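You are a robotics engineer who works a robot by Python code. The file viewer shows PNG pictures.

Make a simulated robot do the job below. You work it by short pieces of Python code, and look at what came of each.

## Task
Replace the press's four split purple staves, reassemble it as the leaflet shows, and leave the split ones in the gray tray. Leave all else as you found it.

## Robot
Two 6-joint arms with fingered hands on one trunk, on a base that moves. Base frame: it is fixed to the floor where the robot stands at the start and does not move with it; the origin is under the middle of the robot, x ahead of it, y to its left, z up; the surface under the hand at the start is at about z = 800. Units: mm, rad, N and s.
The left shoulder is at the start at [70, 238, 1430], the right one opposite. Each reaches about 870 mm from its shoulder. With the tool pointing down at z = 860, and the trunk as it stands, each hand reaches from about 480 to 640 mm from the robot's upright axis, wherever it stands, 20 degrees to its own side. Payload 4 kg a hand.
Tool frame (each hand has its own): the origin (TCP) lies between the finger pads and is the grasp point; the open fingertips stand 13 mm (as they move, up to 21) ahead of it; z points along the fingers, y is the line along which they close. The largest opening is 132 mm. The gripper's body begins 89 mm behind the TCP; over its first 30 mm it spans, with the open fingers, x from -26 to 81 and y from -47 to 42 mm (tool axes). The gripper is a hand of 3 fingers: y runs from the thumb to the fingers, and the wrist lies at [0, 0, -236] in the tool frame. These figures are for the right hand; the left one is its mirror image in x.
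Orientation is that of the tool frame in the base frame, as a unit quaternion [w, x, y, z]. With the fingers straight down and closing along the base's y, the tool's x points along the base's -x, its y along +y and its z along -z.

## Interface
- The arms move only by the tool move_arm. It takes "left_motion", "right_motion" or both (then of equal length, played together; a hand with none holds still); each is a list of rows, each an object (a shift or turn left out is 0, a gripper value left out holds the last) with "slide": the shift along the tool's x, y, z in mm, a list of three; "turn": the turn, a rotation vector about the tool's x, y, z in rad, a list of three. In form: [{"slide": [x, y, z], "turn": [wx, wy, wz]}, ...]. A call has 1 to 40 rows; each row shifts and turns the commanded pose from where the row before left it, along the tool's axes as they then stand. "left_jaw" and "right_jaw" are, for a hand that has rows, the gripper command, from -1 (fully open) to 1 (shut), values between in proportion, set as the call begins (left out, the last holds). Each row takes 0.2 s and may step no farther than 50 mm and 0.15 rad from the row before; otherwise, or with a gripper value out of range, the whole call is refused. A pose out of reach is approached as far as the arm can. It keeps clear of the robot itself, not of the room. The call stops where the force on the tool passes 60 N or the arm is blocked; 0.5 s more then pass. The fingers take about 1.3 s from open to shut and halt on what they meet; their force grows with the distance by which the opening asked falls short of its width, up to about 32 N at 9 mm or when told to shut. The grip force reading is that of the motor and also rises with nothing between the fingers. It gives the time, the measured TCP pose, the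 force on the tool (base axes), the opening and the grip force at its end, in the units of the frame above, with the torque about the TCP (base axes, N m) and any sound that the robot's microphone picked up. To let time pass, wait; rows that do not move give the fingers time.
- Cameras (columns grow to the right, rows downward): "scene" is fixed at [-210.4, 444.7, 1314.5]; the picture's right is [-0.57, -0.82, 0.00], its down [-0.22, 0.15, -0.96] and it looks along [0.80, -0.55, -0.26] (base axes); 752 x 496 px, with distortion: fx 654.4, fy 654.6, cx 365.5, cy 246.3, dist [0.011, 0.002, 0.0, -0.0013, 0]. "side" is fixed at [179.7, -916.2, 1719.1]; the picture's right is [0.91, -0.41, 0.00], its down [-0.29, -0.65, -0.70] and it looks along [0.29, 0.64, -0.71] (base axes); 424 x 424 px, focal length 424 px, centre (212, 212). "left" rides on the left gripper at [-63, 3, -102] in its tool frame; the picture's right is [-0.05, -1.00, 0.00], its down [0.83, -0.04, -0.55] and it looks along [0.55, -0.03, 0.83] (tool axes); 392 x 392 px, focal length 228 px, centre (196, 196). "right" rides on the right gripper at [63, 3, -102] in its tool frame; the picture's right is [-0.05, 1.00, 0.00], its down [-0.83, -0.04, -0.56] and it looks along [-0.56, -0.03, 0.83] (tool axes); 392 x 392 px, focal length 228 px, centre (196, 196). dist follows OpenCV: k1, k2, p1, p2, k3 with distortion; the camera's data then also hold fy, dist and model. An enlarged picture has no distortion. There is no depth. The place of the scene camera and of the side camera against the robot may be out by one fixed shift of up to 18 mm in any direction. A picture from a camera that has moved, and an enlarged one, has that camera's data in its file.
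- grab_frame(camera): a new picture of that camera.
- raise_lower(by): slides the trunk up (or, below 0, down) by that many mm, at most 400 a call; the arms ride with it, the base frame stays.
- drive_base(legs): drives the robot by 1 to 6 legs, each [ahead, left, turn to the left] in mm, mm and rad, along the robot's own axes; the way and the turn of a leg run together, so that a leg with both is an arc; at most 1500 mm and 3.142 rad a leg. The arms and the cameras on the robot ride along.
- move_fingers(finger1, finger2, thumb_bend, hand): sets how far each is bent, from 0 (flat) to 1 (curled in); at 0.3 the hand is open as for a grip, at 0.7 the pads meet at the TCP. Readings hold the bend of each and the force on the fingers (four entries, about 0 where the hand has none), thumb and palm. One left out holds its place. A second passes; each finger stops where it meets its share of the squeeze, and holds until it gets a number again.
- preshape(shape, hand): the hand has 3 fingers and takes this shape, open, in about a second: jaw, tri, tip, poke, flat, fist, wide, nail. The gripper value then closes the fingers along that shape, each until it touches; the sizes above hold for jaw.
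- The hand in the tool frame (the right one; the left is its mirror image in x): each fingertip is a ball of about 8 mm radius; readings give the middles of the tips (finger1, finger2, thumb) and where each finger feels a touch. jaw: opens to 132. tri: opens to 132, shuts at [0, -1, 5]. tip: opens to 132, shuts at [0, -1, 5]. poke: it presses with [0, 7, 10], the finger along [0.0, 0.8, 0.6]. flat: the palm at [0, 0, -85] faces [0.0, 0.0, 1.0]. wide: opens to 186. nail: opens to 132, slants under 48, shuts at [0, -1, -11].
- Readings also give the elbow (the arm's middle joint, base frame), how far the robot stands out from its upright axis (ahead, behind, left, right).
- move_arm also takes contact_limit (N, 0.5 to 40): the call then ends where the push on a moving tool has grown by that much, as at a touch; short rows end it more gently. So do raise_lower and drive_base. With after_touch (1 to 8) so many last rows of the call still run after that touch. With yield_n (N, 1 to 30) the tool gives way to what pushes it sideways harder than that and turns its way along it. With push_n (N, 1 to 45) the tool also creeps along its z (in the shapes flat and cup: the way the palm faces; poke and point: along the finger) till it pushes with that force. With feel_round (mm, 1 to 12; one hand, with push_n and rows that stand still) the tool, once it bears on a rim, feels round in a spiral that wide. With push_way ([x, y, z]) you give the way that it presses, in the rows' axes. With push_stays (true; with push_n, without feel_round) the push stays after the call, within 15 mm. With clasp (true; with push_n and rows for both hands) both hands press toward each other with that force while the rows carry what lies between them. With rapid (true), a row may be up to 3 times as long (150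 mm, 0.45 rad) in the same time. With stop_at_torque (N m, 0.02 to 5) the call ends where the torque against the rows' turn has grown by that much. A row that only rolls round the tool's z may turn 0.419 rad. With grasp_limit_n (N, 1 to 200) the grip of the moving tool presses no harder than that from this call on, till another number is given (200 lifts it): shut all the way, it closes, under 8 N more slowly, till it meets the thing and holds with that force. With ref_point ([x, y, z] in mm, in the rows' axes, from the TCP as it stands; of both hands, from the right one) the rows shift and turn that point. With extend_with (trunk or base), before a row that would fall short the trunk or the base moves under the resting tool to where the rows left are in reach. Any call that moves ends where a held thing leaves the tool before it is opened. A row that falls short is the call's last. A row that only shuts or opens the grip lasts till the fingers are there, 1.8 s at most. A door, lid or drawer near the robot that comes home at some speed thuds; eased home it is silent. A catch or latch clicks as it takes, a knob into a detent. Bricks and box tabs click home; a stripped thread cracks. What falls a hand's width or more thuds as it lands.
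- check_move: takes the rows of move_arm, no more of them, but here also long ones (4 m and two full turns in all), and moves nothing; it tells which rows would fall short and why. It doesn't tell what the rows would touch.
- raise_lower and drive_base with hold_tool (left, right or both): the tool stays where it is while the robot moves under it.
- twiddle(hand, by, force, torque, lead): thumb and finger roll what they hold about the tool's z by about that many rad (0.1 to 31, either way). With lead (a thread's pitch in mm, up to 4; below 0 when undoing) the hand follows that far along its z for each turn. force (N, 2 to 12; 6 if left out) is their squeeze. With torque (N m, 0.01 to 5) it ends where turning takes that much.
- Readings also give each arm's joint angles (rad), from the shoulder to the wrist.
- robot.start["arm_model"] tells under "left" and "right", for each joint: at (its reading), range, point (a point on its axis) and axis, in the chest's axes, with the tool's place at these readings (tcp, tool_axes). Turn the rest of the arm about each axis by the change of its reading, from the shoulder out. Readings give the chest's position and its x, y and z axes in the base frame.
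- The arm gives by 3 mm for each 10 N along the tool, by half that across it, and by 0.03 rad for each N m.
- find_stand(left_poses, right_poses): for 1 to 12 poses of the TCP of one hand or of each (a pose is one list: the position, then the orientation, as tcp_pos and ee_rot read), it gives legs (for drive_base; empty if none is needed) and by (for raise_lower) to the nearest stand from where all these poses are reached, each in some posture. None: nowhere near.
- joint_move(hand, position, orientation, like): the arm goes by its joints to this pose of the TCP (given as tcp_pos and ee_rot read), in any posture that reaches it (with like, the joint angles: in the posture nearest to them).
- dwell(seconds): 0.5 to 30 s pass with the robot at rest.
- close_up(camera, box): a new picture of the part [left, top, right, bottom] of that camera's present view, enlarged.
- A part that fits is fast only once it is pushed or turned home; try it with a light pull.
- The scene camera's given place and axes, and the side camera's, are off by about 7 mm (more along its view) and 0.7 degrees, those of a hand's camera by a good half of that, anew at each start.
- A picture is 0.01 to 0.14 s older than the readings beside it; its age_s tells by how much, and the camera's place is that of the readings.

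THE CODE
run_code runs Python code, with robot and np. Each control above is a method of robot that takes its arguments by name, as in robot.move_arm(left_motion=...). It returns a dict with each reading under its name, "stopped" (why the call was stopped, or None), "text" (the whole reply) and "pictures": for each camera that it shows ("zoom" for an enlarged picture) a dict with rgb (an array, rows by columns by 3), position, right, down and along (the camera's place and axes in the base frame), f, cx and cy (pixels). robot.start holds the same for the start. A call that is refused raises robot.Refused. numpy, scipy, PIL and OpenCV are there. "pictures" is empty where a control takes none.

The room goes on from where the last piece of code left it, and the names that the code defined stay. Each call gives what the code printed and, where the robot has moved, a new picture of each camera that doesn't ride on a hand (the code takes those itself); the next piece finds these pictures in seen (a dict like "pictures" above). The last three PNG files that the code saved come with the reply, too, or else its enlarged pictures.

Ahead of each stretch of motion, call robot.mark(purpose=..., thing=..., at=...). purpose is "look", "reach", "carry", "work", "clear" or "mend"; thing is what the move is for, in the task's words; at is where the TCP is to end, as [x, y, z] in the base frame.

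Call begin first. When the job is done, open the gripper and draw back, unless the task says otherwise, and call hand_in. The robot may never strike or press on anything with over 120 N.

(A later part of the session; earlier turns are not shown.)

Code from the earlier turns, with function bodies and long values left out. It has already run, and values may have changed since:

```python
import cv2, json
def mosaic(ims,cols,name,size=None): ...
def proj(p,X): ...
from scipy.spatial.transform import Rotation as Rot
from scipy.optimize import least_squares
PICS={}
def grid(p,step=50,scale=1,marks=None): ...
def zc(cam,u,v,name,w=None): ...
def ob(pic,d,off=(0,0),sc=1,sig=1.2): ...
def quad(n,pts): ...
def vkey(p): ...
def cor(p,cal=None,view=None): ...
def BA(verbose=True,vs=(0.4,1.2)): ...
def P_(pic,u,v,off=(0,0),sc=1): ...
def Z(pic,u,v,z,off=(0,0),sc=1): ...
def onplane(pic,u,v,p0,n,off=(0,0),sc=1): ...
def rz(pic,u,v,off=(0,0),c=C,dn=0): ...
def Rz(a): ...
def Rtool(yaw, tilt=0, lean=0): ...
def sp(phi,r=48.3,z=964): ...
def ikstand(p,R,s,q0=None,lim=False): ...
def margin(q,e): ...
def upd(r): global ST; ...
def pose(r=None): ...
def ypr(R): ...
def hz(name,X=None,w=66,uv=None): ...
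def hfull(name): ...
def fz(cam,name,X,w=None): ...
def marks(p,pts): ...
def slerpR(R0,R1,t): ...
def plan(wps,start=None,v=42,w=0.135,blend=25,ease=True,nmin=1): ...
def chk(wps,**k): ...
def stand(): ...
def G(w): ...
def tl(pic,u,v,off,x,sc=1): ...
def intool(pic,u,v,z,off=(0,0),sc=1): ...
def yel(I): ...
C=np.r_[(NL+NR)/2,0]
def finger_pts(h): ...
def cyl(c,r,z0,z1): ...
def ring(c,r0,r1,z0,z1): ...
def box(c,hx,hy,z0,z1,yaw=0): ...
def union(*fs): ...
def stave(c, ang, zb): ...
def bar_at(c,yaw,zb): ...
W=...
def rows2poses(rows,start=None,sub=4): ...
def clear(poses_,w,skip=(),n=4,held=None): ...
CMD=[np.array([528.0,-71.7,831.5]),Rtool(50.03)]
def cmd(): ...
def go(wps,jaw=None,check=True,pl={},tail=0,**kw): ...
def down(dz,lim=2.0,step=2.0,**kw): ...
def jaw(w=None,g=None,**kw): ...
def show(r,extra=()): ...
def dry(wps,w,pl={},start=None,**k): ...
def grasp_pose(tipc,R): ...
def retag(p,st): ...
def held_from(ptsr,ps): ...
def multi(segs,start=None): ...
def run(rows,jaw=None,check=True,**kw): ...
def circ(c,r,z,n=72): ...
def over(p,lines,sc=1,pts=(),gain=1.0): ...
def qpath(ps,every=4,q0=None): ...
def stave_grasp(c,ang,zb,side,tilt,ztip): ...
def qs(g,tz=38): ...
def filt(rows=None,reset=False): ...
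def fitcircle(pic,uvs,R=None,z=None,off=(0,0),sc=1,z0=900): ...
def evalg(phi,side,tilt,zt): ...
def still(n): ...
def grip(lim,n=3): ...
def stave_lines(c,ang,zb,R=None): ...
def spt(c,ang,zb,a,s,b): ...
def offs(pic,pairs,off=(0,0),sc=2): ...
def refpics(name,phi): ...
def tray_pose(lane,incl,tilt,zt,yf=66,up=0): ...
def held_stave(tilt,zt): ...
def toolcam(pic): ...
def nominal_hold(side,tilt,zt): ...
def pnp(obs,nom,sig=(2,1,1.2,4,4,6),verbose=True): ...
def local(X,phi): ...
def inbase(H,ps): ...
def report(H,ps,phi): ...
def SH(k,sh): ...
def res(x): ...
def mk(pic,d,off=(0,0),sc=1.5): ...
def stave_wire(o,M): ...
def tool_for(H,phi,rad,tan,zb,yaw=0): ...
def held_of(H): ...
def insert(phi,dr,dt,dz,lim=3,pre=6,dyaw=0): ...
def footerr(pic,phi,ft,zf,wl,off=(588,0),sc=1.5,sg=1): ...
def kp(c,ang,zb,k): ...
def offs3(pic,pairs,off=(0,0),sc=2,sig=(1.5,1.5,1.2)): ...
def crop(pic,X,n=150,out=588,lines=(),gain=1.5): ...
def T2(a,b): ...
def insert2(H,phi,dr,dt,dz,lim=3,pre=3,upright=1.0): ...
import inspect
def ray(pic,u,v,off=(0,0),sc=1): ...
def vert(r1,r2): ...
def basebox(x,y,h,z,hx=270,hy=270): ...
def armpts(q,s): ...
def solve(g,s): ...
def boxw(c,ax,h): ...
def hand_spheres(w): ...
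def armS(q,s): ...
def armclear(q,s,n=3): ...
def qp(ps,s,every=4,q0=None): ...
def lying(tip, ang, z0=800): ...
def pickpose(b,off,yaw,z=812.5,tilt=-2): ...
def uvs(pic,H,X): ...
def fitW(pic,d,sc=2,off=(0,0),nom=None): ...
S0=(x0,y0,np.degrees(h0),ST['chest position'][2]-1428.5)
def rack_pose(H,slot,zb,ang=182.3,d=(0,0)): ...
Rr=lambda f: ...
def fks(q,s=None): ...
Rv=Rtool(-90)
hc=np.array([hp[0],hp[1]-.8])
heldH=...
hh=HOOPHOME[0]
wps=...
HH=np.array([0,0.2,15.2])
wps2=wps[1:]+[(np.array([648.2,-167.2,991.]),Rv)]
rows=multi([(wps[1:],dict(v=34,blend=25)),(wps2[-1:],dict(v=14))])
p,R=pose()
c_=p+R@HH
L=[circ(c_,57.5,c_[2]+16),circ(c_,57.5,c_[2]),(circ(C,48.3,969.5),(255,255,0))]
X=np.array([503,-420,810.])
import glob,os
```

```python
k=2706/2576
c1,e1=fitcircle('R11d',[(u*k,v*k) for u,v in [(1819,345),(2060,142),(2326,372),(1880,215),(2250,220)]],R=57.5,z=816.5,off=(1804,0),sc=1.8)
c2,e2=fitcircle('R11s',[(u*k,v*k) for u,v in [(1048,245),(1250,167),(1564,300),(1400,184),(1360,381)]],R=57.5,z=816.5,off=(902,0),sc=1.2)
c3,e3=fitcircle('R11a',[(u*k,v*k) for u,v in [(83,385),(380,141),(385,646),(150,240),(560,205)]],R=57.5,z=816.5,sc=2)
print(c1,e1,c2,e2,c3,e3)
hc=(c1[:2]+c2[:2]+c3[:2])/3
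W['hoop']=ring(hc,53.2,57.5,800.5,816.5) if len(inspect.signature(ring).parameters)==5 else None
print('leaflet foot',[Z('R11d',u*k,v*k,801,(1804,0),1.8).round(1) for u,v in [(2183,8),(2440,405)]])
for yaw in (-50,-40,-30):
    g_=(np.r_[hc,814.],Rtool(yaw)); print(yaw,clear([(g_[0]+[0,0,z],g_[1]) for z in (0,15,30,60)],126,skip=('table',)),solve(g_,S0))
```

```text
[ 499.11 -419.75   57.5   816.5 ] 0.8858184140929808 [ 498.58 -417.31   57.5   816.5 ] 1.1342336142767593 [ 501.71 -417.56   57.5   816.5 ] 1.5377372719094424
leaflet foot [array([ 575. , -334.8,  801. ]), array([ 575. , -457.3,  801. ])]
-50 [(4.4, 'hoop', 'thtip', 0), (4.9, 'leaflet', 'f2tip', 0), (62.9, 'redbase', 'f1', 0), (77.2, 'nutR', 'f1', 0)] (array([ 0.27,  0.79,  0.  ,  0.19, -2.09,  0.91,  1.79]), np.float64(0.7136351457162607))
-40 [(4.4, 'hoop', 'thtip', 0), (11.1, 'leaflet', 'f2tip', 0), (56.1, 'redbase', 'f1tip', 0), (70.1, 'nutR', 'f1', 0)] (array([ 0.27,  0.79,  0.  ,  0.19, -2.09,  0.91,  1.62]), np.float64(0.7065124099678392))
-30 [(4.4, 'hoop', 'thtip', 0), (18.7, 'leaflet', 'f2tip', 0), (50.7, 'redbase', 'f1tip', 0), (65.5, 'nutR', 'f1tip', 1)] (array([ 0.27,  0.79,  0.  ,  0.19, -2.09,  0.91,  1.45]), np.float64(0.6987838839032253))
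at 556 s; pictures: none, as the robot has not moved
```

```python
Rh=Rtool(-36)
wps=[(np.array([498,-395,885.]),Rtool(-60)),(np.r_[hc,850.],Rh)]
rows=dry(wps,126,pl=dict(v=20,w=.13),skip=('table',)); print(qp(rows2poses(rows,cmd()),S0,8))
robot.mark(purpose='mend',thing='hoop',at=[float(hc[0]),float(hc[1]),814.0])
run(rows,jaw=G(126),grasp_limit_n=18)
hfull('R12'); X=np.r_[hc,815]
fz('scene','R12s',X,125); fz('side','R12d',X,66)
L=[circ(hc,57.5,816.5),circ(hc,53.2,816.5)]
p,R=pose(); print(ST['right_fingertips'],p-np.r_[hc,0],cmd()[0]-np.r_[hc,0])
mosaic([over('R12',L,2,gain=1.4),over('R12s',L,1.2,gain=1.4),over('R12d',L,1.6,gain=1.4)],3,'r12.png')
```

```text
9 rows [(23.5, 'hoop', 'thtip', 36), (33.1, 'leaflet', 'f2tip', 36), (59.6, 'redbase', 'f1tip', 36), (69.4, 'nutR', 'f1tip', 33)]
[[ 510.   -357.3   919.7    -0.42    1.11    0.      1.26    1.27   -1.03    0.11    0.    154.1 ]
 [ 506.06 -369.68  908.31   -0.39    1.08    0.      1.19    1.26   -1.03   -0.13    0.    153.4 ]
 [ 500.42 -387.9   891.3    -0.34    1.03    0.      1.08    1.25   -1.02   -0.48    0.    155.5 ]
 [ 498.68 -403.74  871.82   -0.25    0.96    0.      0.93    1.21   -1.02   -0.86    0.    156.6 ]
 [ 499.61 -415.74  853.73   -0.13    0.91    0.      0.76    1.17   -1.01   -1.2     0.    158.3 ]]
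t 558.1 stop: None | pos [ 498.2 -420.1  850.7] ypr [-35.64  -0.18   0.18] F [0.0, -0.2, 0.0] T [-0.04, 0.01, 0.04] w 126.7 gf 0.0
   q [-0.157, 0.909, 0.0, 0.789, 1.178, -1.0, -1.234] chest z 1466.4 tips [[12.1, 70.5, 5.3], [-11.8, 71.4, 5.6], [0.4, -71.9, 4.1]] ff [0.1, 0.0, 0.1, 0.0, 0.0, 0.0]
   rows 9 err [-1.6  -1.89  0.7 ]
[[12.1, 70.5, 5.3], [-11.8, 71.4, 5.6], [0.4, -71.9, 4.1]] [ -1.6   -1.89 850.7 ] [ -1.05  -1.25 850.46]
at 558 s; pictures: scene, side
```

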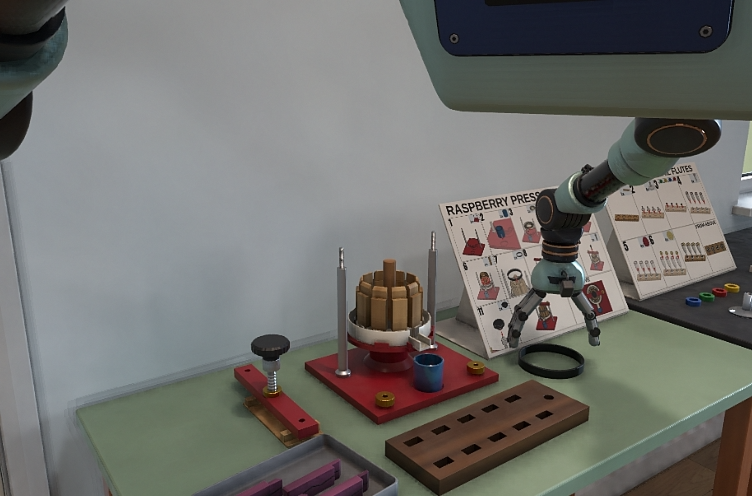

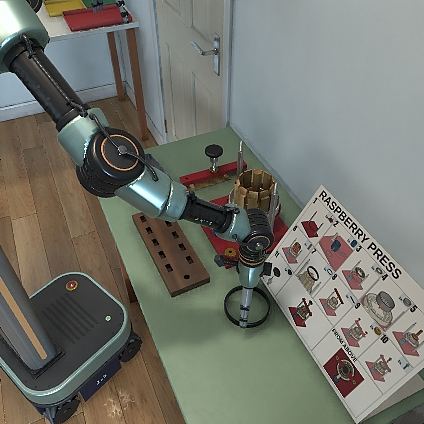

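View /workdir/runs/start0/r12.png

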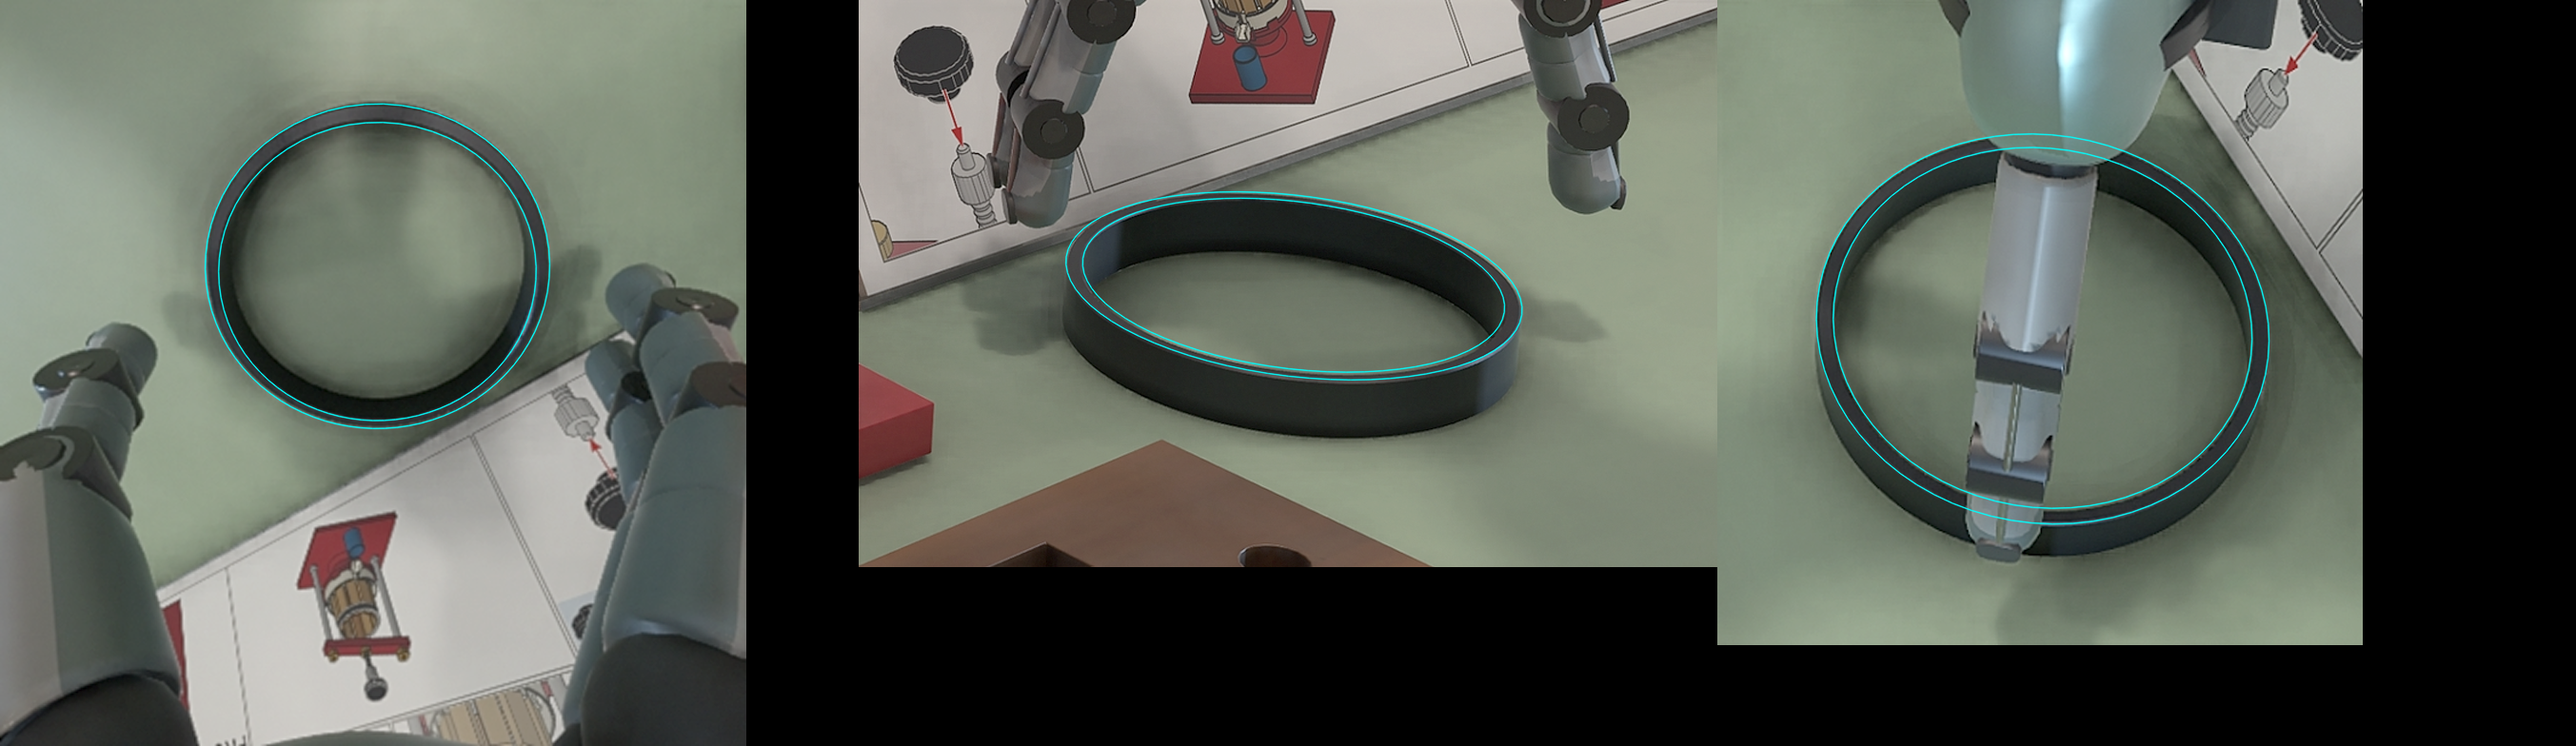

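```python
r=upd(robot.raise_lower(by=-28)); show(r); CMD[0][2]-=28; filt()
p,R=cmd(); tg=np.r_[hc,812.5]
rows=multi([([(np.r_[hc,818.],Rh)],dict(v=3,ease=False)),([(tg,Rh)],dict(v=2,ease=False))])
r=upd(robot.move_arm(right_motion=rows,contact_limit=3)); show(r)
if r['stopped']: CMD[0]=np.r_[hc,pose()[0][2]]; CMD[1]=Rh; filt()
else: filt(rows)
r=upd(robot.move_arm(right_motion=still(5),right_jaw=1,grasp_limit_n=18,push_n=2)); show(r); CMD[0][2]=pose()[0][2]; filt()
hfull('R13'); X=np.r_[hc,815]; fz('scene','R13s',X,125)
mosaic([over('R13',[],2,gain=1.4),over('R13s',[],1.5,gain=1.5)],2,'r13.png')
```

```text
t 559.2 stop: None | pos [ 498.9 -418.   823.3] ypr [-35.64  -0.21   0.29] F [0.3, 0.0, 0.8] T [0.01, 0.0, -0.03] w 126.7 gf 0.1
   q [-0.157, 0.909, 0.0, 0.789, 1.175, -1.0, -1.229] chest z 1438.1 tips [[12.1, 70.5, 5.3], [-11.8, 71.4, 5.6], [0.4, -71.9, 4.1]] ff [0.0, 0.0, 0.0, 0.0, 0.0, 0.0]
t 560.7 stop: None | pos [ 501.  -417.5  813.2] ypr [-36.11  -0.18   0.18] F [-0.1, -0.4, 1.4] T [0.04, -0.03, 0.01] w 126.7 gf 0.1
   q [-0.094, 0.878, 0.0, 0.714, 1.145, -0.995, -1.269] chest z 1438.2 tips [[12.1, 70.5, 5.3], [-11.8, 71.4, 5.6], [0.4, -71.9, 4.1]] ff [0.4, 0.5, 0.0, 0.0, 0.1, 0.0]
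    right_touch : [[11.9, 70.8, 13.6], [-12.2, 71.0, 12.9], None]
t 562.2 stop: None | pos [ 500.3 -418.2  812.2] ypr [-36.11   0.04  -0.11] F [0.2, 0.5, 3.2] T [0.2, -0.13, 0.06] w 106.9 gf 18.2
   q [-0.093, 0.878, 0.0, 0.703, 1.155, -0.991, -1.283] chest z 1439.4 tips [[12.2, 59.5, 4.2], [-12.0, 60.2, 4.5], [0.5, -66.5, 3.1]] ff [3.8, 4.3, 0.0, 0.0, 5.5, 0.0]
    right_mean force : [0.33, 0.46, 1.91]
    right_touch : [[11.3, 60.2, 8.6], [-10.6, 56.7, 7.2], [-1.1, -60.0, 1.9]]
at 562 s; pictures: scene, side
```

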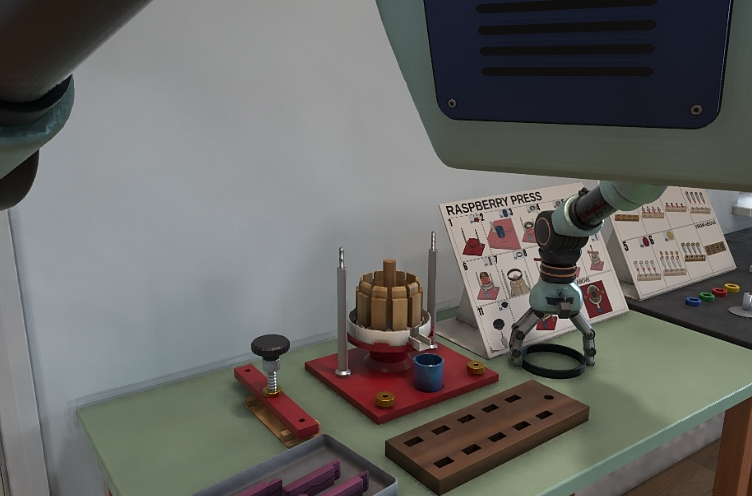

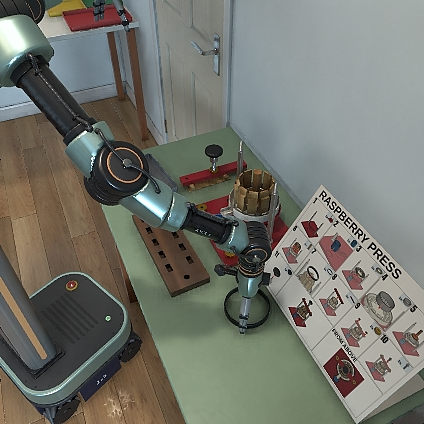

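```python
robot.mark(purpose='carry',thing='hoop',at=list(map(float,hh)))
r=upd(robot.raise_lower(by=28)); show(r); CMD[0][2]+=28; filt()
hfull('R14'); p,R=pose(); X=p.copy(); fz('scene','R14s',X,125)
mosaic([over('R13',[],2,gain=1.4),over('R14',[],2,gain=1.4),over('R14s',[],1.5,gain=1.5)],3,'r14.png')
```

```text
t 563.2 stop: None | pos [ 499.6 -417.3  838.5] ypr [-36.11   0.11   0.04] F [-0.8, -0.1, -1.3] T [-0.01, 0.02, 0.02] w 103.5 gf 18.0
   q [-0.112, 0.883, 0.0, 0.731, 1.155, -0.995, -1.258] chest z 1464.0 tips [[12.0, 57.1, 4.9], [-12.0, 60.2, 4.5], [-0.7, -64.7, 3.8]] ff [7.6, 9.9, 0.1, 0.0, 17.1, 0.0]
    right_touch : [[10.0, 51.2, 4.9], [-10.7, 53.9, 5.2], [-0.8, -59.4, 3.1]]
at 563 s; pictures: scene, side
```

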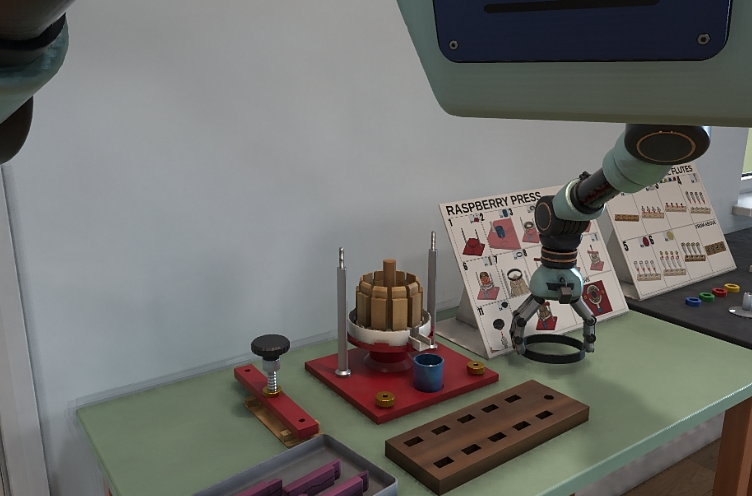

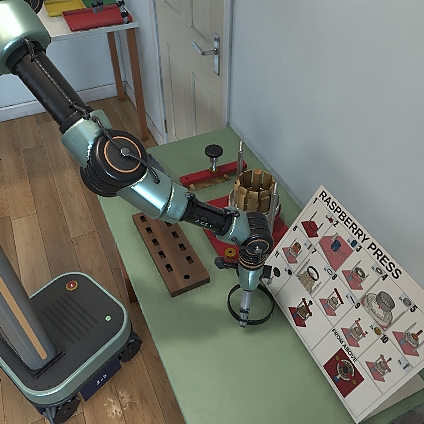

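View /workdir/runs/start0/r14.png

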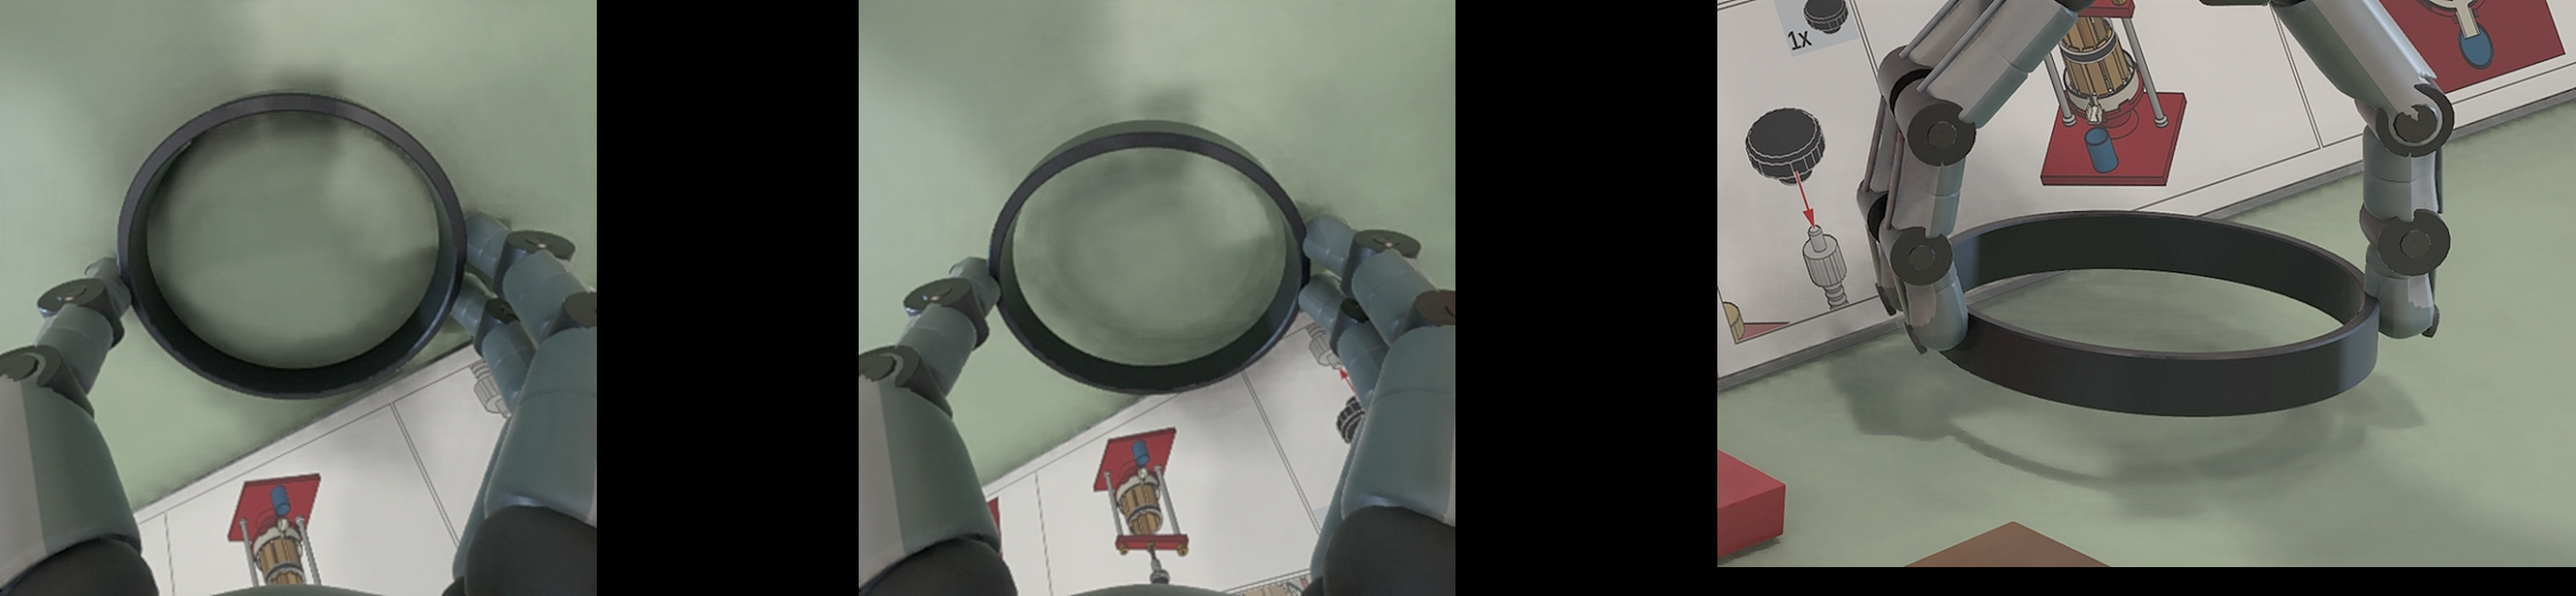

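```python
robot.mark(purpose='mend',thing='hoop',at=[float(hc[0]),float(hc[1]),813.5])
p,R=cmd(); print(p)
rows=multi([([(p+[0,0,-12],Rh)],dict(v=4,ease=False)),([(np.r_[p[:2],816.],Rh)],dict(v=2,ease=False))])
r=upd(robot.move_arm(right_motion=rows,contact_limit=2.5)); show(r)
if r['stopped']: CMD[0][2]=pose()[0][2]; filt()
else: filt(rows)
hfull('R15'); fz('scene','R15s',np.r_[hc,815],125)
mosaic([over('R15',[circ(hc,57.5,816.5)],1.8,gain=1.4),over('R15s',[circ(hc,57.5,816.5)],1.4,gain=1.5)],2,'r15.png')
```

```text
[ 500.06 -417.85  839.77]
t 565.7 stop: stopped in row 9 (right hand): the force on the tool changed by as much as was asked; the commanded pose now lies on the row's line, as far along as the tool got | pos [ 498.6 -417.8  820.3] ypr [-36.25  -0.11  -0.04] F [-0.3, -1.4, 0.8] T [0.04, -0.09, 0.03] w 102.4 gf 18.2
   q [0.042, 0.819, 0.0, 0.513, 1.103, -0.955, -1.396] chest z 1466.9 tips [[11.2, 55.6, 4.5], [-12.0, 60.2, 4.5], [-0.7, -64.7, 3.8]] ff [7.9, 10.1, 0.0, 0.0, 18.0, 0.0]
    right_touch : [[10.3, 50.1, 4.7], [-10.3, 53.7, 5.0], [0.9, -58.4, 2.5]]
at 566 s; pictures: scene, side
```

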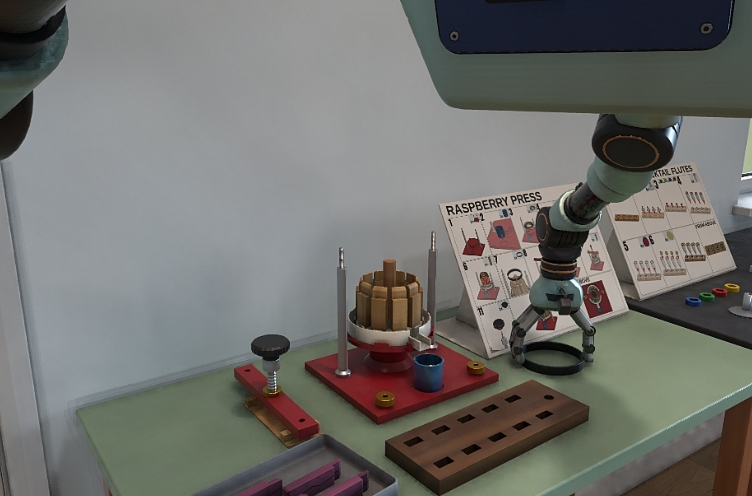

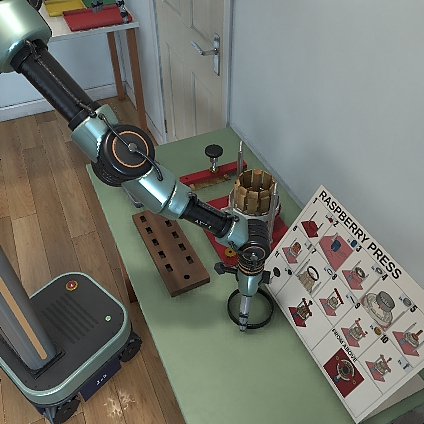

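```python
jaw(121)
hfull('R16'); X=np.r_[hc,815]; fz('scene','R16s',X,125); fz('side','R16d',X,66)
L=[circ(hc,57.5,816.5),circ(hc,53.2,816.5)]
print(cmd()[0]-np.r_[hc,0])
mosaic([over('R16',L,2,gain=1.4),over('R16s',L,1.2,gain=1.4),over('R16d',L,1.6,gain=1.4)],3,'r16.png')
```

```text
t 567.0 stop: None | pos [ 498.6 -417.7  820.4] ypr [-36.25   0.07   0.14] F [-0.3, 0.0, 0.0] T [0.0, -0.02, 0.0] w 121.8 gf 0.0
   q [0.044, 0.817, 0.0, 0.511, 1.098, -0.956, -1.395] chest z 1466.9 tips [[12.3, 69.8, 5.9], [-11.9, 69.2, 5.5], [-0.4, -69.7, 4.4]] ff [0.0, 0.1, 0.1, 0.1, 0.1, 0.0]
    right_mean force : [0.21, 0.08, -0.12]
[ -0.34   0.4  820.32]
at 567 s; pictures: scene, side
```

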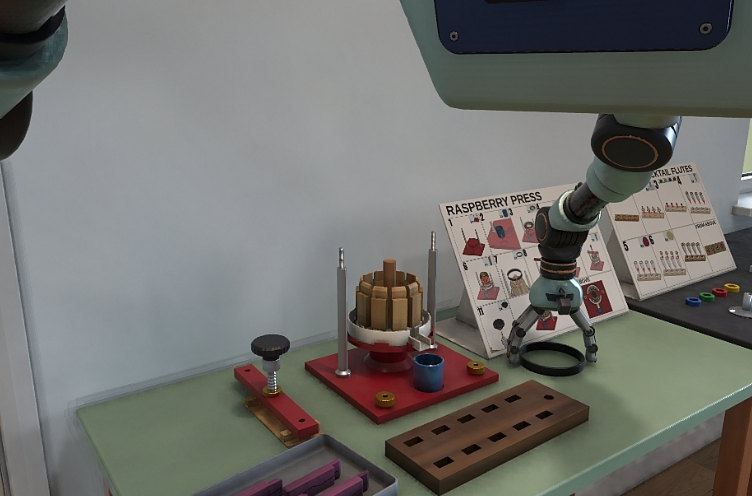

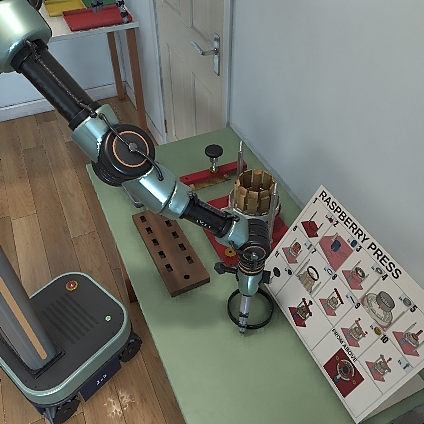

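View /workdir/runs/start0/r16.png

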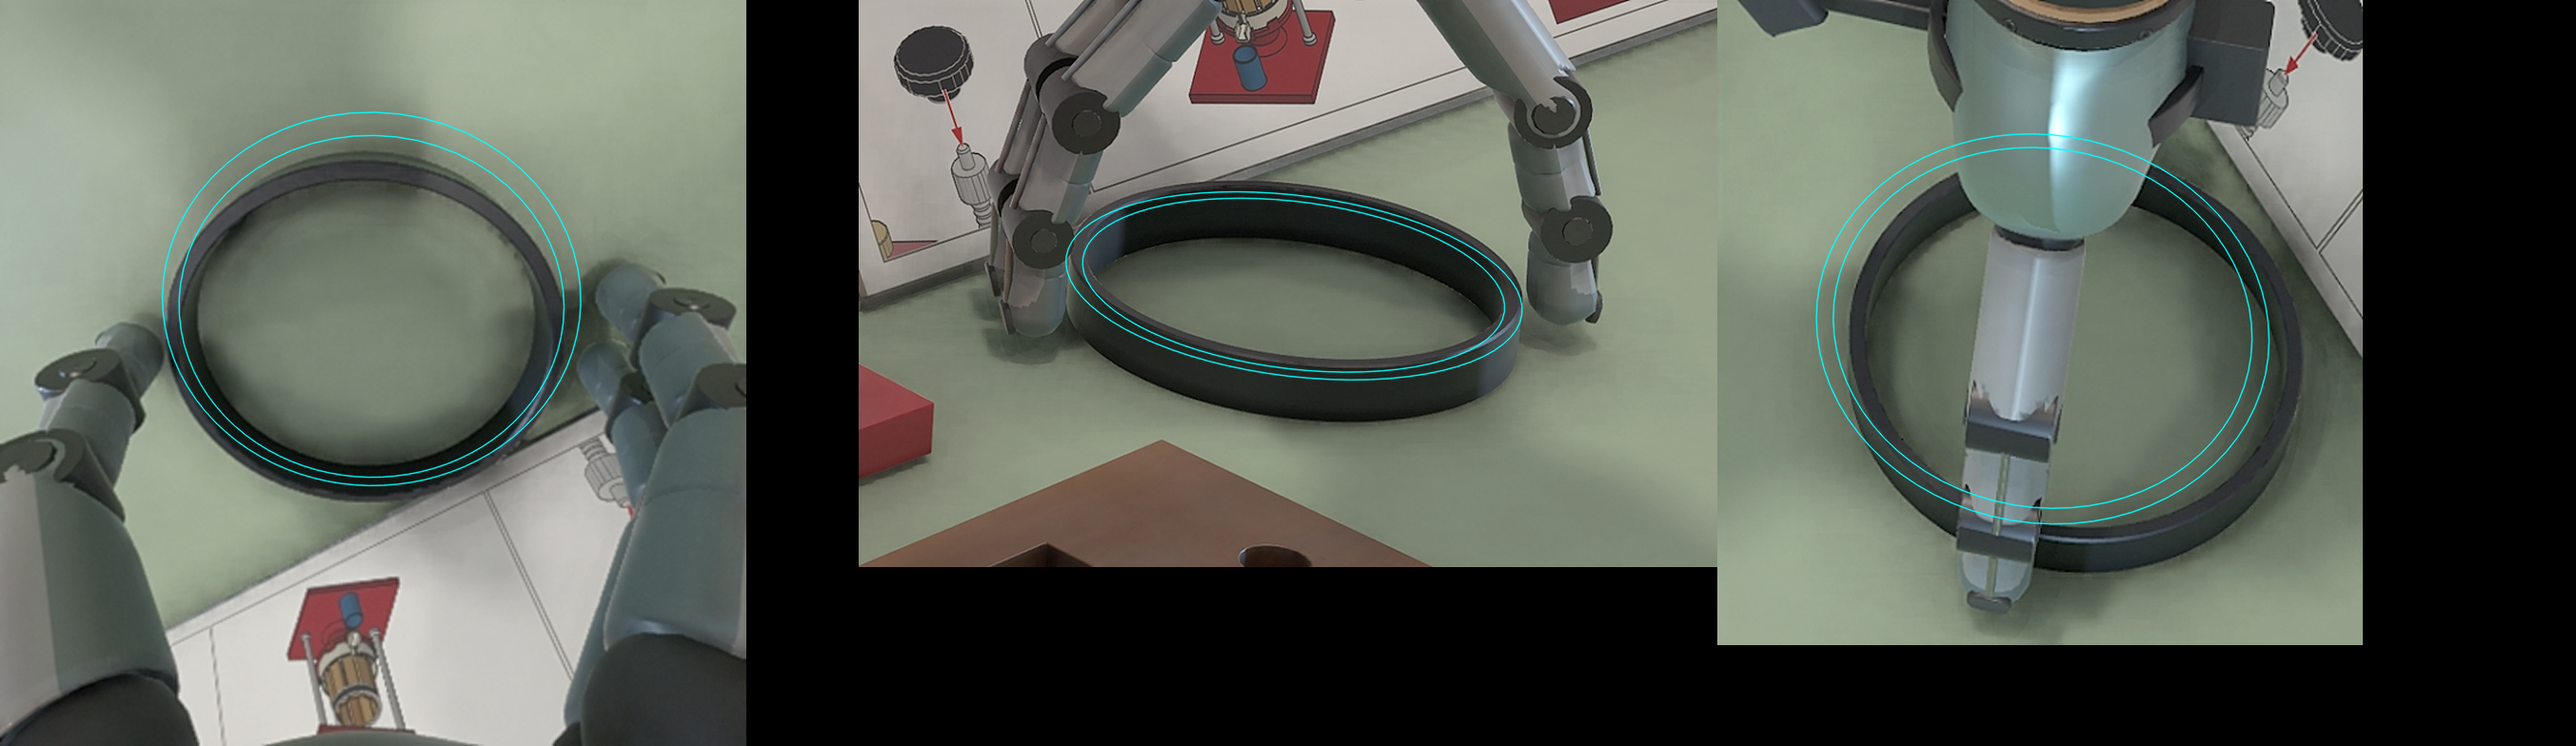

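```python
k=2706/2576
c1,e1=fitcircle('R16d',[(u*k,v*k) for u,v in [(1849,335),(1880,240),(2302,355),(2260,235),(1925,192),(2190,180)]],R=57.5,z=816.5,off=(1804,0),sc=1.6)
c2,e2=fitcircle('R16s',[(u*k,v*k) for u,v in [(1240,180),(1400,198),(1340,366),(1150,328),(1490,338)]],R=57.5,z=816.5,off=(902,0),sc=1.2)
c3,e3=fitcircle('R16',[(u*k,v*k) for u,v in [(168,320),(365,160),(370,502),(215,225),(520,222),(564,320),(240,455)]],R=57.5,z=816.5,sc=2)
print(c1,e1,c2,e2,c3,e3)
hc=(c1[:2]+c3[:2])/2; print(hc, hc-pose()[0][:2])
W['hoop']=ring(hc,53.2,57.5,800.5,816.5)
for yaw in (-36,-30,-25):
    g_=(np.r_[hc,814.],Rtool(yaw)); print(yaw,clear([(g_[0]+[0,0,z],g_[1]) for z in (0,15,30,60)],122,skip=('table',)))
L=[circ(hc,57.5,816.5),circ(hc,53.2,816.5)]
hz('R16b',uv=(194,170),w=240)
mosaic([over('R16b',L,2.4,gain=1.5),over('R16d',L,2.2,gain=1.5)],2,'r17.png')
```

```text
[ 505.77 -426.     57.5   816.5 ] 0.6513103458506677 [ 504.68 -425.76   57.5   816.5 ] 2.7835229525015848 [ 506.58 -424.28   57.5   816.5 ] 2.0151407975905613
[ 506.18 -425.14] [ 7.58 -7.44]
-36 [(2.8, 'hoop', 'thtip', 0), (9.6, 'leaflet', 'f2tip', 0), (62.3, 'redbase', 'f1tip', 0), (75.8, 'nutR', 'f1', 0)]
-30 [(2.8, 'hoop', 'thtip', 0), (14.1, 'leaflet', 'f2tip', 0), (59.4, 'redbase', 'f1tip', 0), (73.4, 'nutR', 'f1', 0)]
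-25 [(2.8, 'hoop', 'thtip', 0), (18.3, 'leaflet', 'f2tip', 0), (57.5, 'redbase', 'f1tip', 0), (72.3, 'nutR', 'f1', 0)]
at 567 s; pictures: r17.png
```

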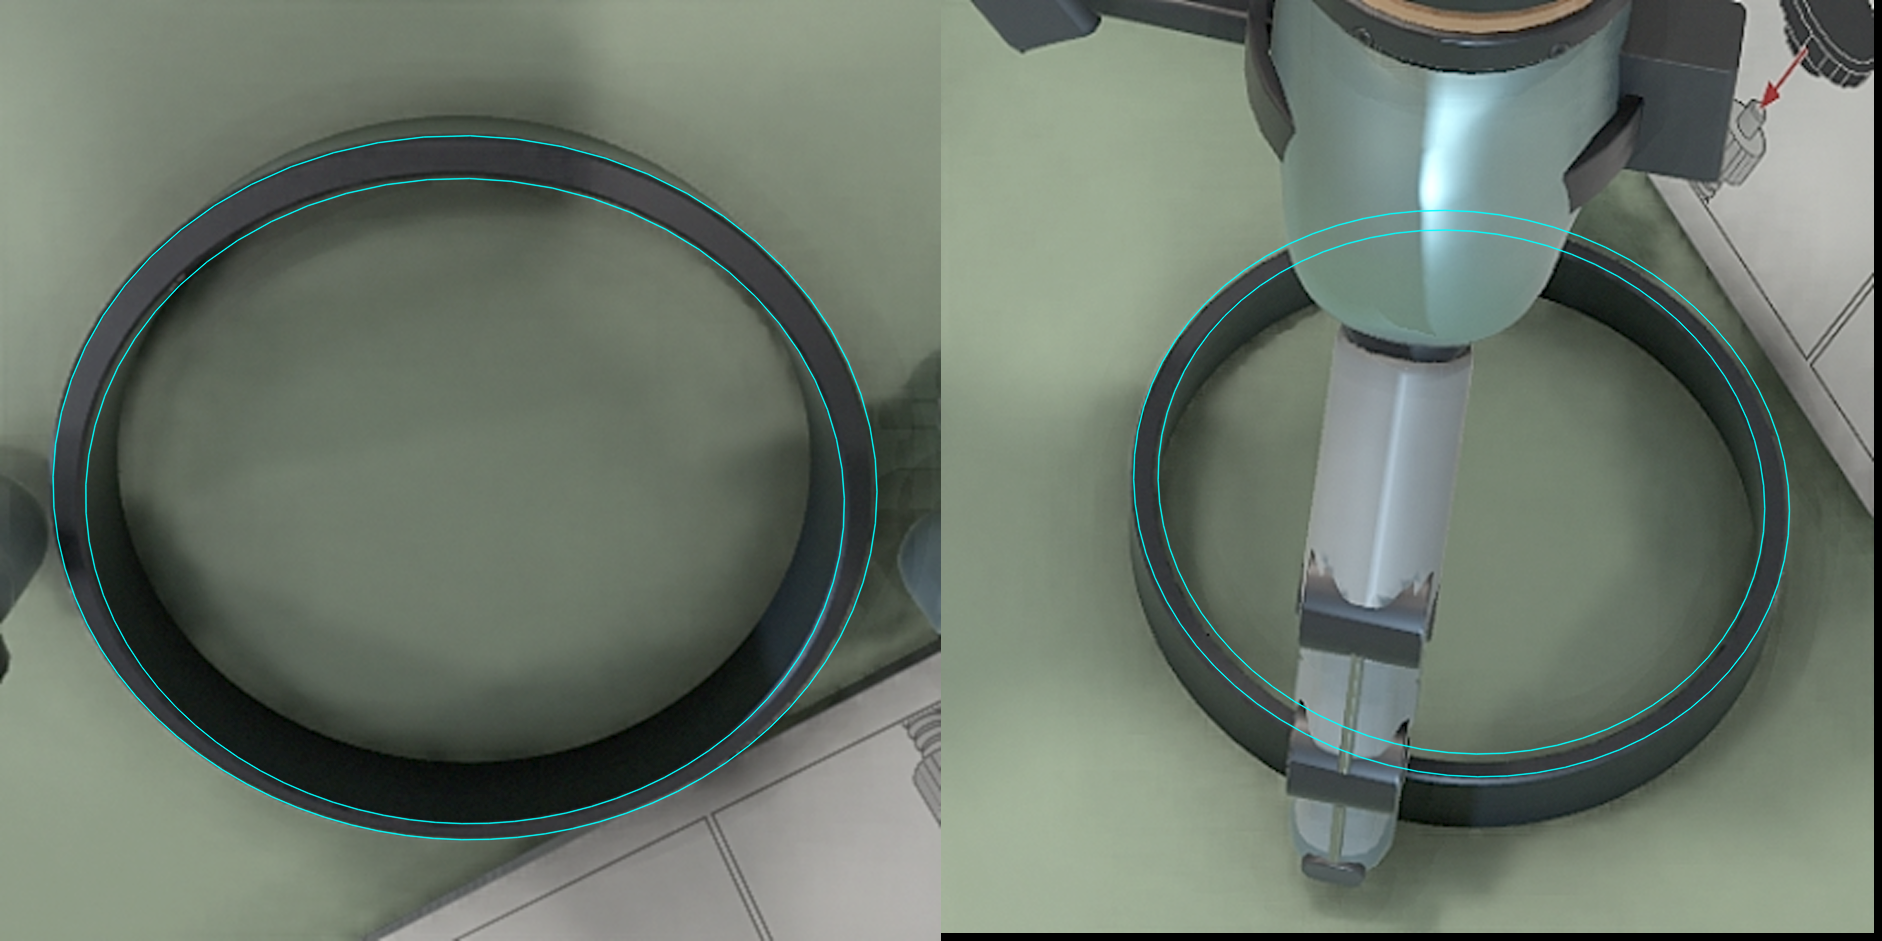

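```python
c0=cmd(); d0=hc-pose()[0][:2]
r=upd(robot.raise_lower(by=-35,hold_tool='right')); show(r); filt(reset=True)
p,R=cmd(); Rh=Rtool(-34)
go([(np.r_[hc,816.5],Rh)],pl=dict(v=4,ease=False),contact_limit=3)
def hoopfit(name,z=816.5):
    hz(name,uv=(194,160),w=270); return name
hoopfit('R18'); L=[circ(hc,57.5,816.5),circ(hc,53.2,816.5)]
print(pose()[0]-np.r_[hc,0],cmd()[0]-np.r_[hc,0])
fz('scene','R18s',np.r_[hc,815],125)
mosaic([over('R18',L,2.4,gain=1.5),over('R18s',L,1.4,gain=1.5)],2,'r18.png')
```

```text
t 568.2 stop: None | pos [ 498.8 -417.6  820.5] ypr [-36.25   0.07   0.14] F [0.5, 0.1, 0.1] T [0.0, -0.01, -0.02] w 121.9 gf 0.1
   q [-0.154, 0.909, 0.0, 0.789, 1.176, -1.004, -1.222] chest z 1434.9 tips [[12.3, 69.8, 5.9], [-11.8, 67.5, 6.8], [-0.4, -69.7, 4.4]] ff [0.0, 0.1, 0.0, 0.1, 0.0, 0.0]
t 569.5 stop: None | pos [ 505.9 -425.6  815.1] ypr [-33.72  -0.08  -0.14] F [-0.3, 0.9, 0.1] T [0.02, 0.0, 0.02] w 121.9 gf 0.1
   q [-0.073, 0.894, 0.0, 0.682, 1.164, -1.005, -1.346] chest z 1433.1 tips [[12.3, 69.8, 5.9], [-11.8, 67.5, 6.8], [-0.4, -69.7, 4.4]] ff [0.0, 0.0, 0.1, 0.1, 0.1, 0.1]
   rows 3 err [-0.28 -0.46 -1.4 ]
[ -0.28  -0.46 815.1 ] [ -0.14  -0.24 815.78]
at 569 s; pictures: scene, side
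```

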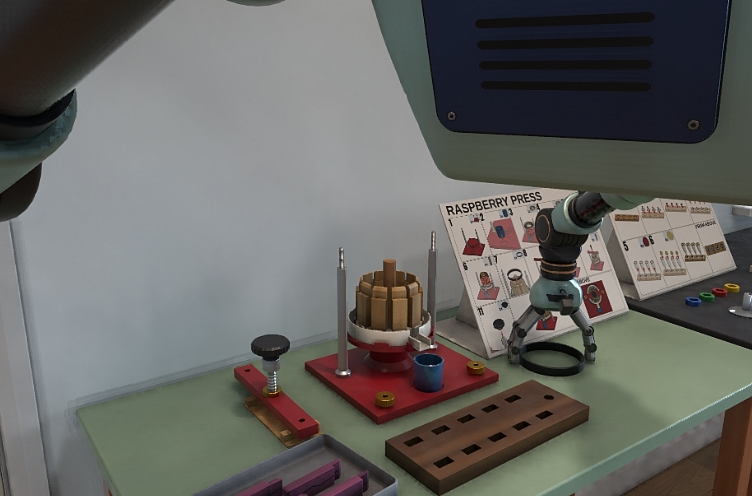

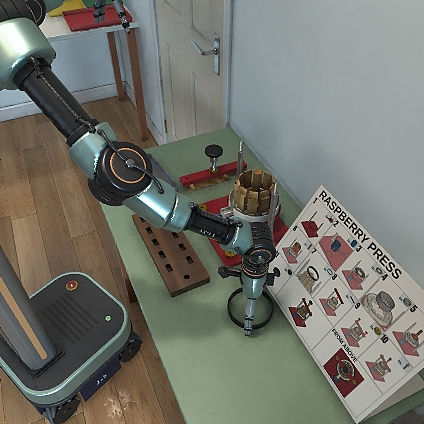

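```python
def hoop_in_tool(name,init=(0,0,-2.),show_=False):
    # fit the hoop's outer silhouette in the tool frame: centre of the top rim (x,y,z) and two tilts
    q=toolcam(name); g=cv2.GaussianBlur(PICS[name]['rgb'].astype(np.float32),(0,0),0.8)[...,1]
    from scipy.ndimage import map_coordinates as mc
    a=np.radians(np.r_[np.arange(-62,63,3),np.arange(125,236,3)])
    def pts(x,r,dz):
        M=Rot.from_rotvec(np.radians([x[3],x[4],0])).as_matrix(); return x[:3]+np.c_[r*np.cos(a),r*np.sin(a),np.full(len(a),dz)]@M.T
    x=np.r_[init,0,0].astype(float)
    for it in range(4):
        obs=[]
        for r,dz,sg,sel in ((57.4,0.3,1,np.abs(np.cos(a))<2),(53.3,15.7,-1,np.cos(a)<0.0),(53.3,0.3,-1,np.cos(a)>0.55)):
            u=proj(q,pts(x,r,dz)); n=proj(q,pts(x,r+sg,dz))-u; n/=np.linalg.norm(n,axis=1)[:,None]
            t=np.arange(-12,12.1,.5)/(1+it*.7)
            pr=np.array([mc(g,[u[:,1]+n[:,1]*s,u[:,0]+n[:,0]*s],order=1,mode='nearest') for s in t]); d=np.gradient(pr,t,axis=0); i=d.argmax(0)
            obs.append((r,dz,u+n*t[i][:,None],n,sel&(d.max(0)>3)))
        f=lambda x:np.r_[np.concatenate([(((proj(q,pts(x,r,dz))-e)*n).sum(1))[s] for r,dz,e,n,s in obs]),x[3:]/6]
        s=least_squares(f,x,loss='cauchy',f_scale=.6); x=s.x
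    print(name,'top-rim centre in tool',x[:3].round(1),'tilts',x[3:].round(1),'med res',np.median(np.abs(s.fun)).round(2)); return x
for n_ in ('H2','H2a','H3a','H4a','R8','R9','R13','R18'):
    try: print(PICS[n_]['tcp'].round(1),PICS[n_]['f']); hoop_in_tool(n_,(0,0,-2.5))
    except Exception as e: print(n_,e)
mosaic([over('H3a',[],1.6,gain=1.5),over('H4a',[],1.6,gain=1.5),over('R18',L,1.6,gain=1.5)],3,'r19.png')
```

```text
[ 647.9 -166.6  964.1] 228.1
H2 top-rim centre in tool [-0.2 -0.8 -2.8] tilts [0.2 0. ] med res 0.66
[ 647.9 -166.6  964.1] 343.9
H2a top-rim centre in tool [-0.2 -0.8 -3. ] tilts [0.  0.3] med res 0.49
[ 647.9 -166.6  990.2] 298.1
H3a top-rim centre in tool [-0.2 -0.1 -2.7] tilts [ 0.2 -0.4] med res 0.51
[ 485.4 -400.2  812.8] 298.1
H4a top-rim centre in tool [-0.6 -0.2 -2.6] tilts [ 0.2 -0.2] med res 0.37
[ 485.  -401.8  815.5] 228.1
R8 top-rim centre in tool [ 0.3 -0.6 -1. ] tilts [-0.2 -0.2] med res 0.42
[ 485.2 -399.8  860. ] 228.1
R9 top-rim centre in tool [ 0.1 -0.3 -0.8] tilts [-0.2 -0.1] med res 0.38
[ 500.1 -417.9  812.3] 228.1
R13 top-rim centre in tool [-0.6 -2.  -3.6] tilts [-0.2 -0.1] med res 0.29
[ 506.1 -425.3  815.5] 331.2
R18 top-rim centre in tool [ 0.5 -0.4 -1.3] tilts [ 0.1 -0. ] med res 0.3
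at 569 s; pictures: r19.png
```

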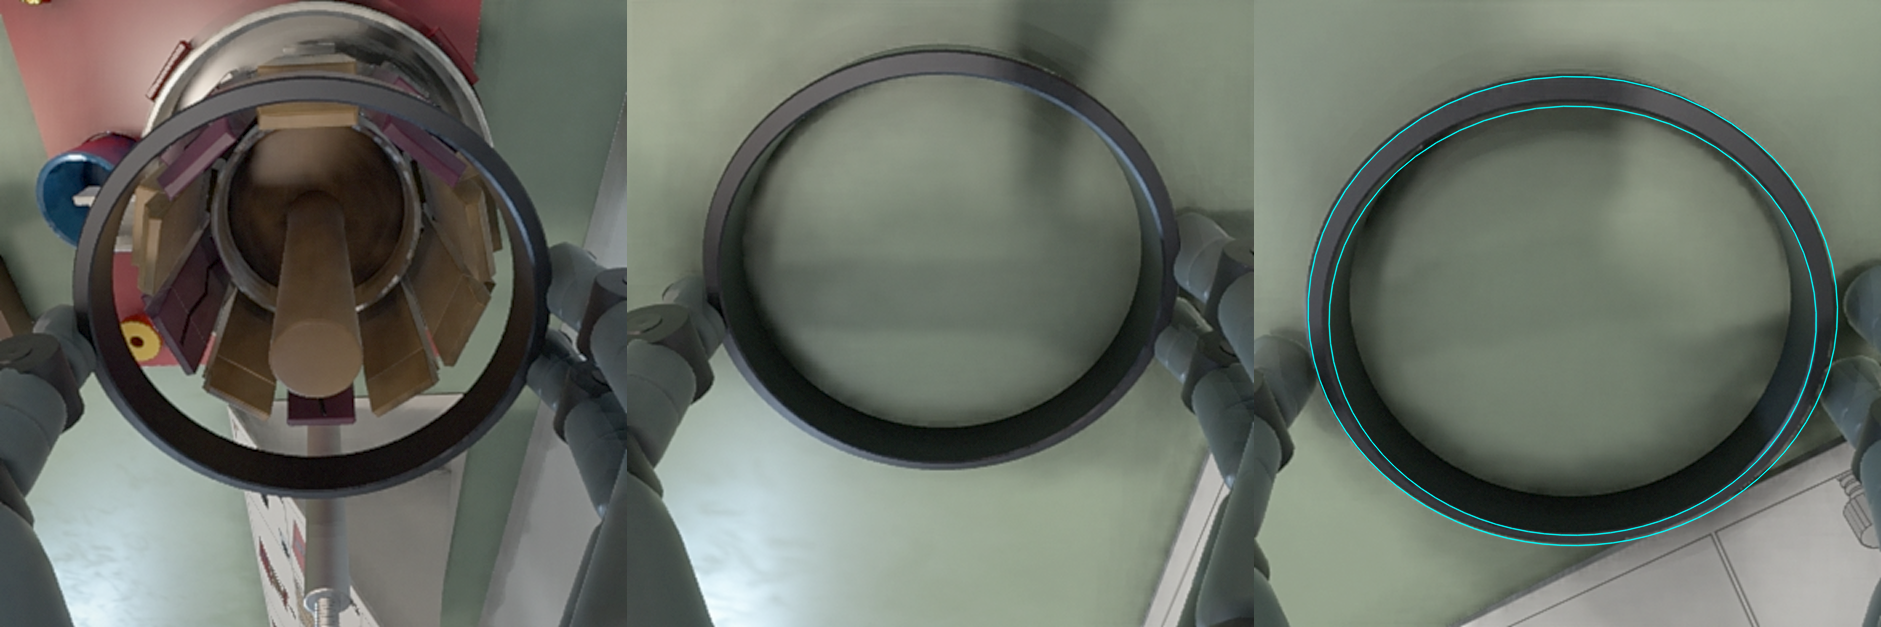

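```python
p,R=cmd()
rows=multi([([(p+[0,0,-1.4],R)],dict(v=1,ease=False)),(None,4)])
run(rows,jaw=G(103),grasp_limit_n=14)
print(ST['right_finger forces'])
hz('R20',uv=(194,160),w=270); hoop_in_tool('R20',(0,0,-2.7))
```

```text
t 571.4 stop: None | pos [ 506.9 -425.   814.3] ypr [-33.72  -0.08  -0.14] F [0.2, -0.6, 1.6] T [0.0, 0.01, -0.05] w 109.4 gf 13.7
   q [-0.063, 0.89, 0.0, 0.67, 1.159, -1.005, -1.351] chest z 1433.2 tips [[11.6, 60.2, 5.4], [-11.5, 61.6, 5.8], [0.0, -64.3, 4.8]] ff [6.3, 5.9, 0.0, 0.0, 13.0, 0.0]
    right_mean force : [-0.86, 0.0, 1.22]
    right_touch : [[10.2, 55.2, 6.4], [-11.4, 54.8, 5.5], [-1.4, -57.9, 2.5]]
   rows 6 err [ 0.86  0.38 -0.08]
[6.3, 5.9, 0.0, 0.0, 13.0, 0.0]
R20 top-rim centre in tool [ 0.6 -0.7 -2. ] tilts [0. 0.] med res 0.29
at 571 s; pictures: scene, side, 773_zoom.png
```

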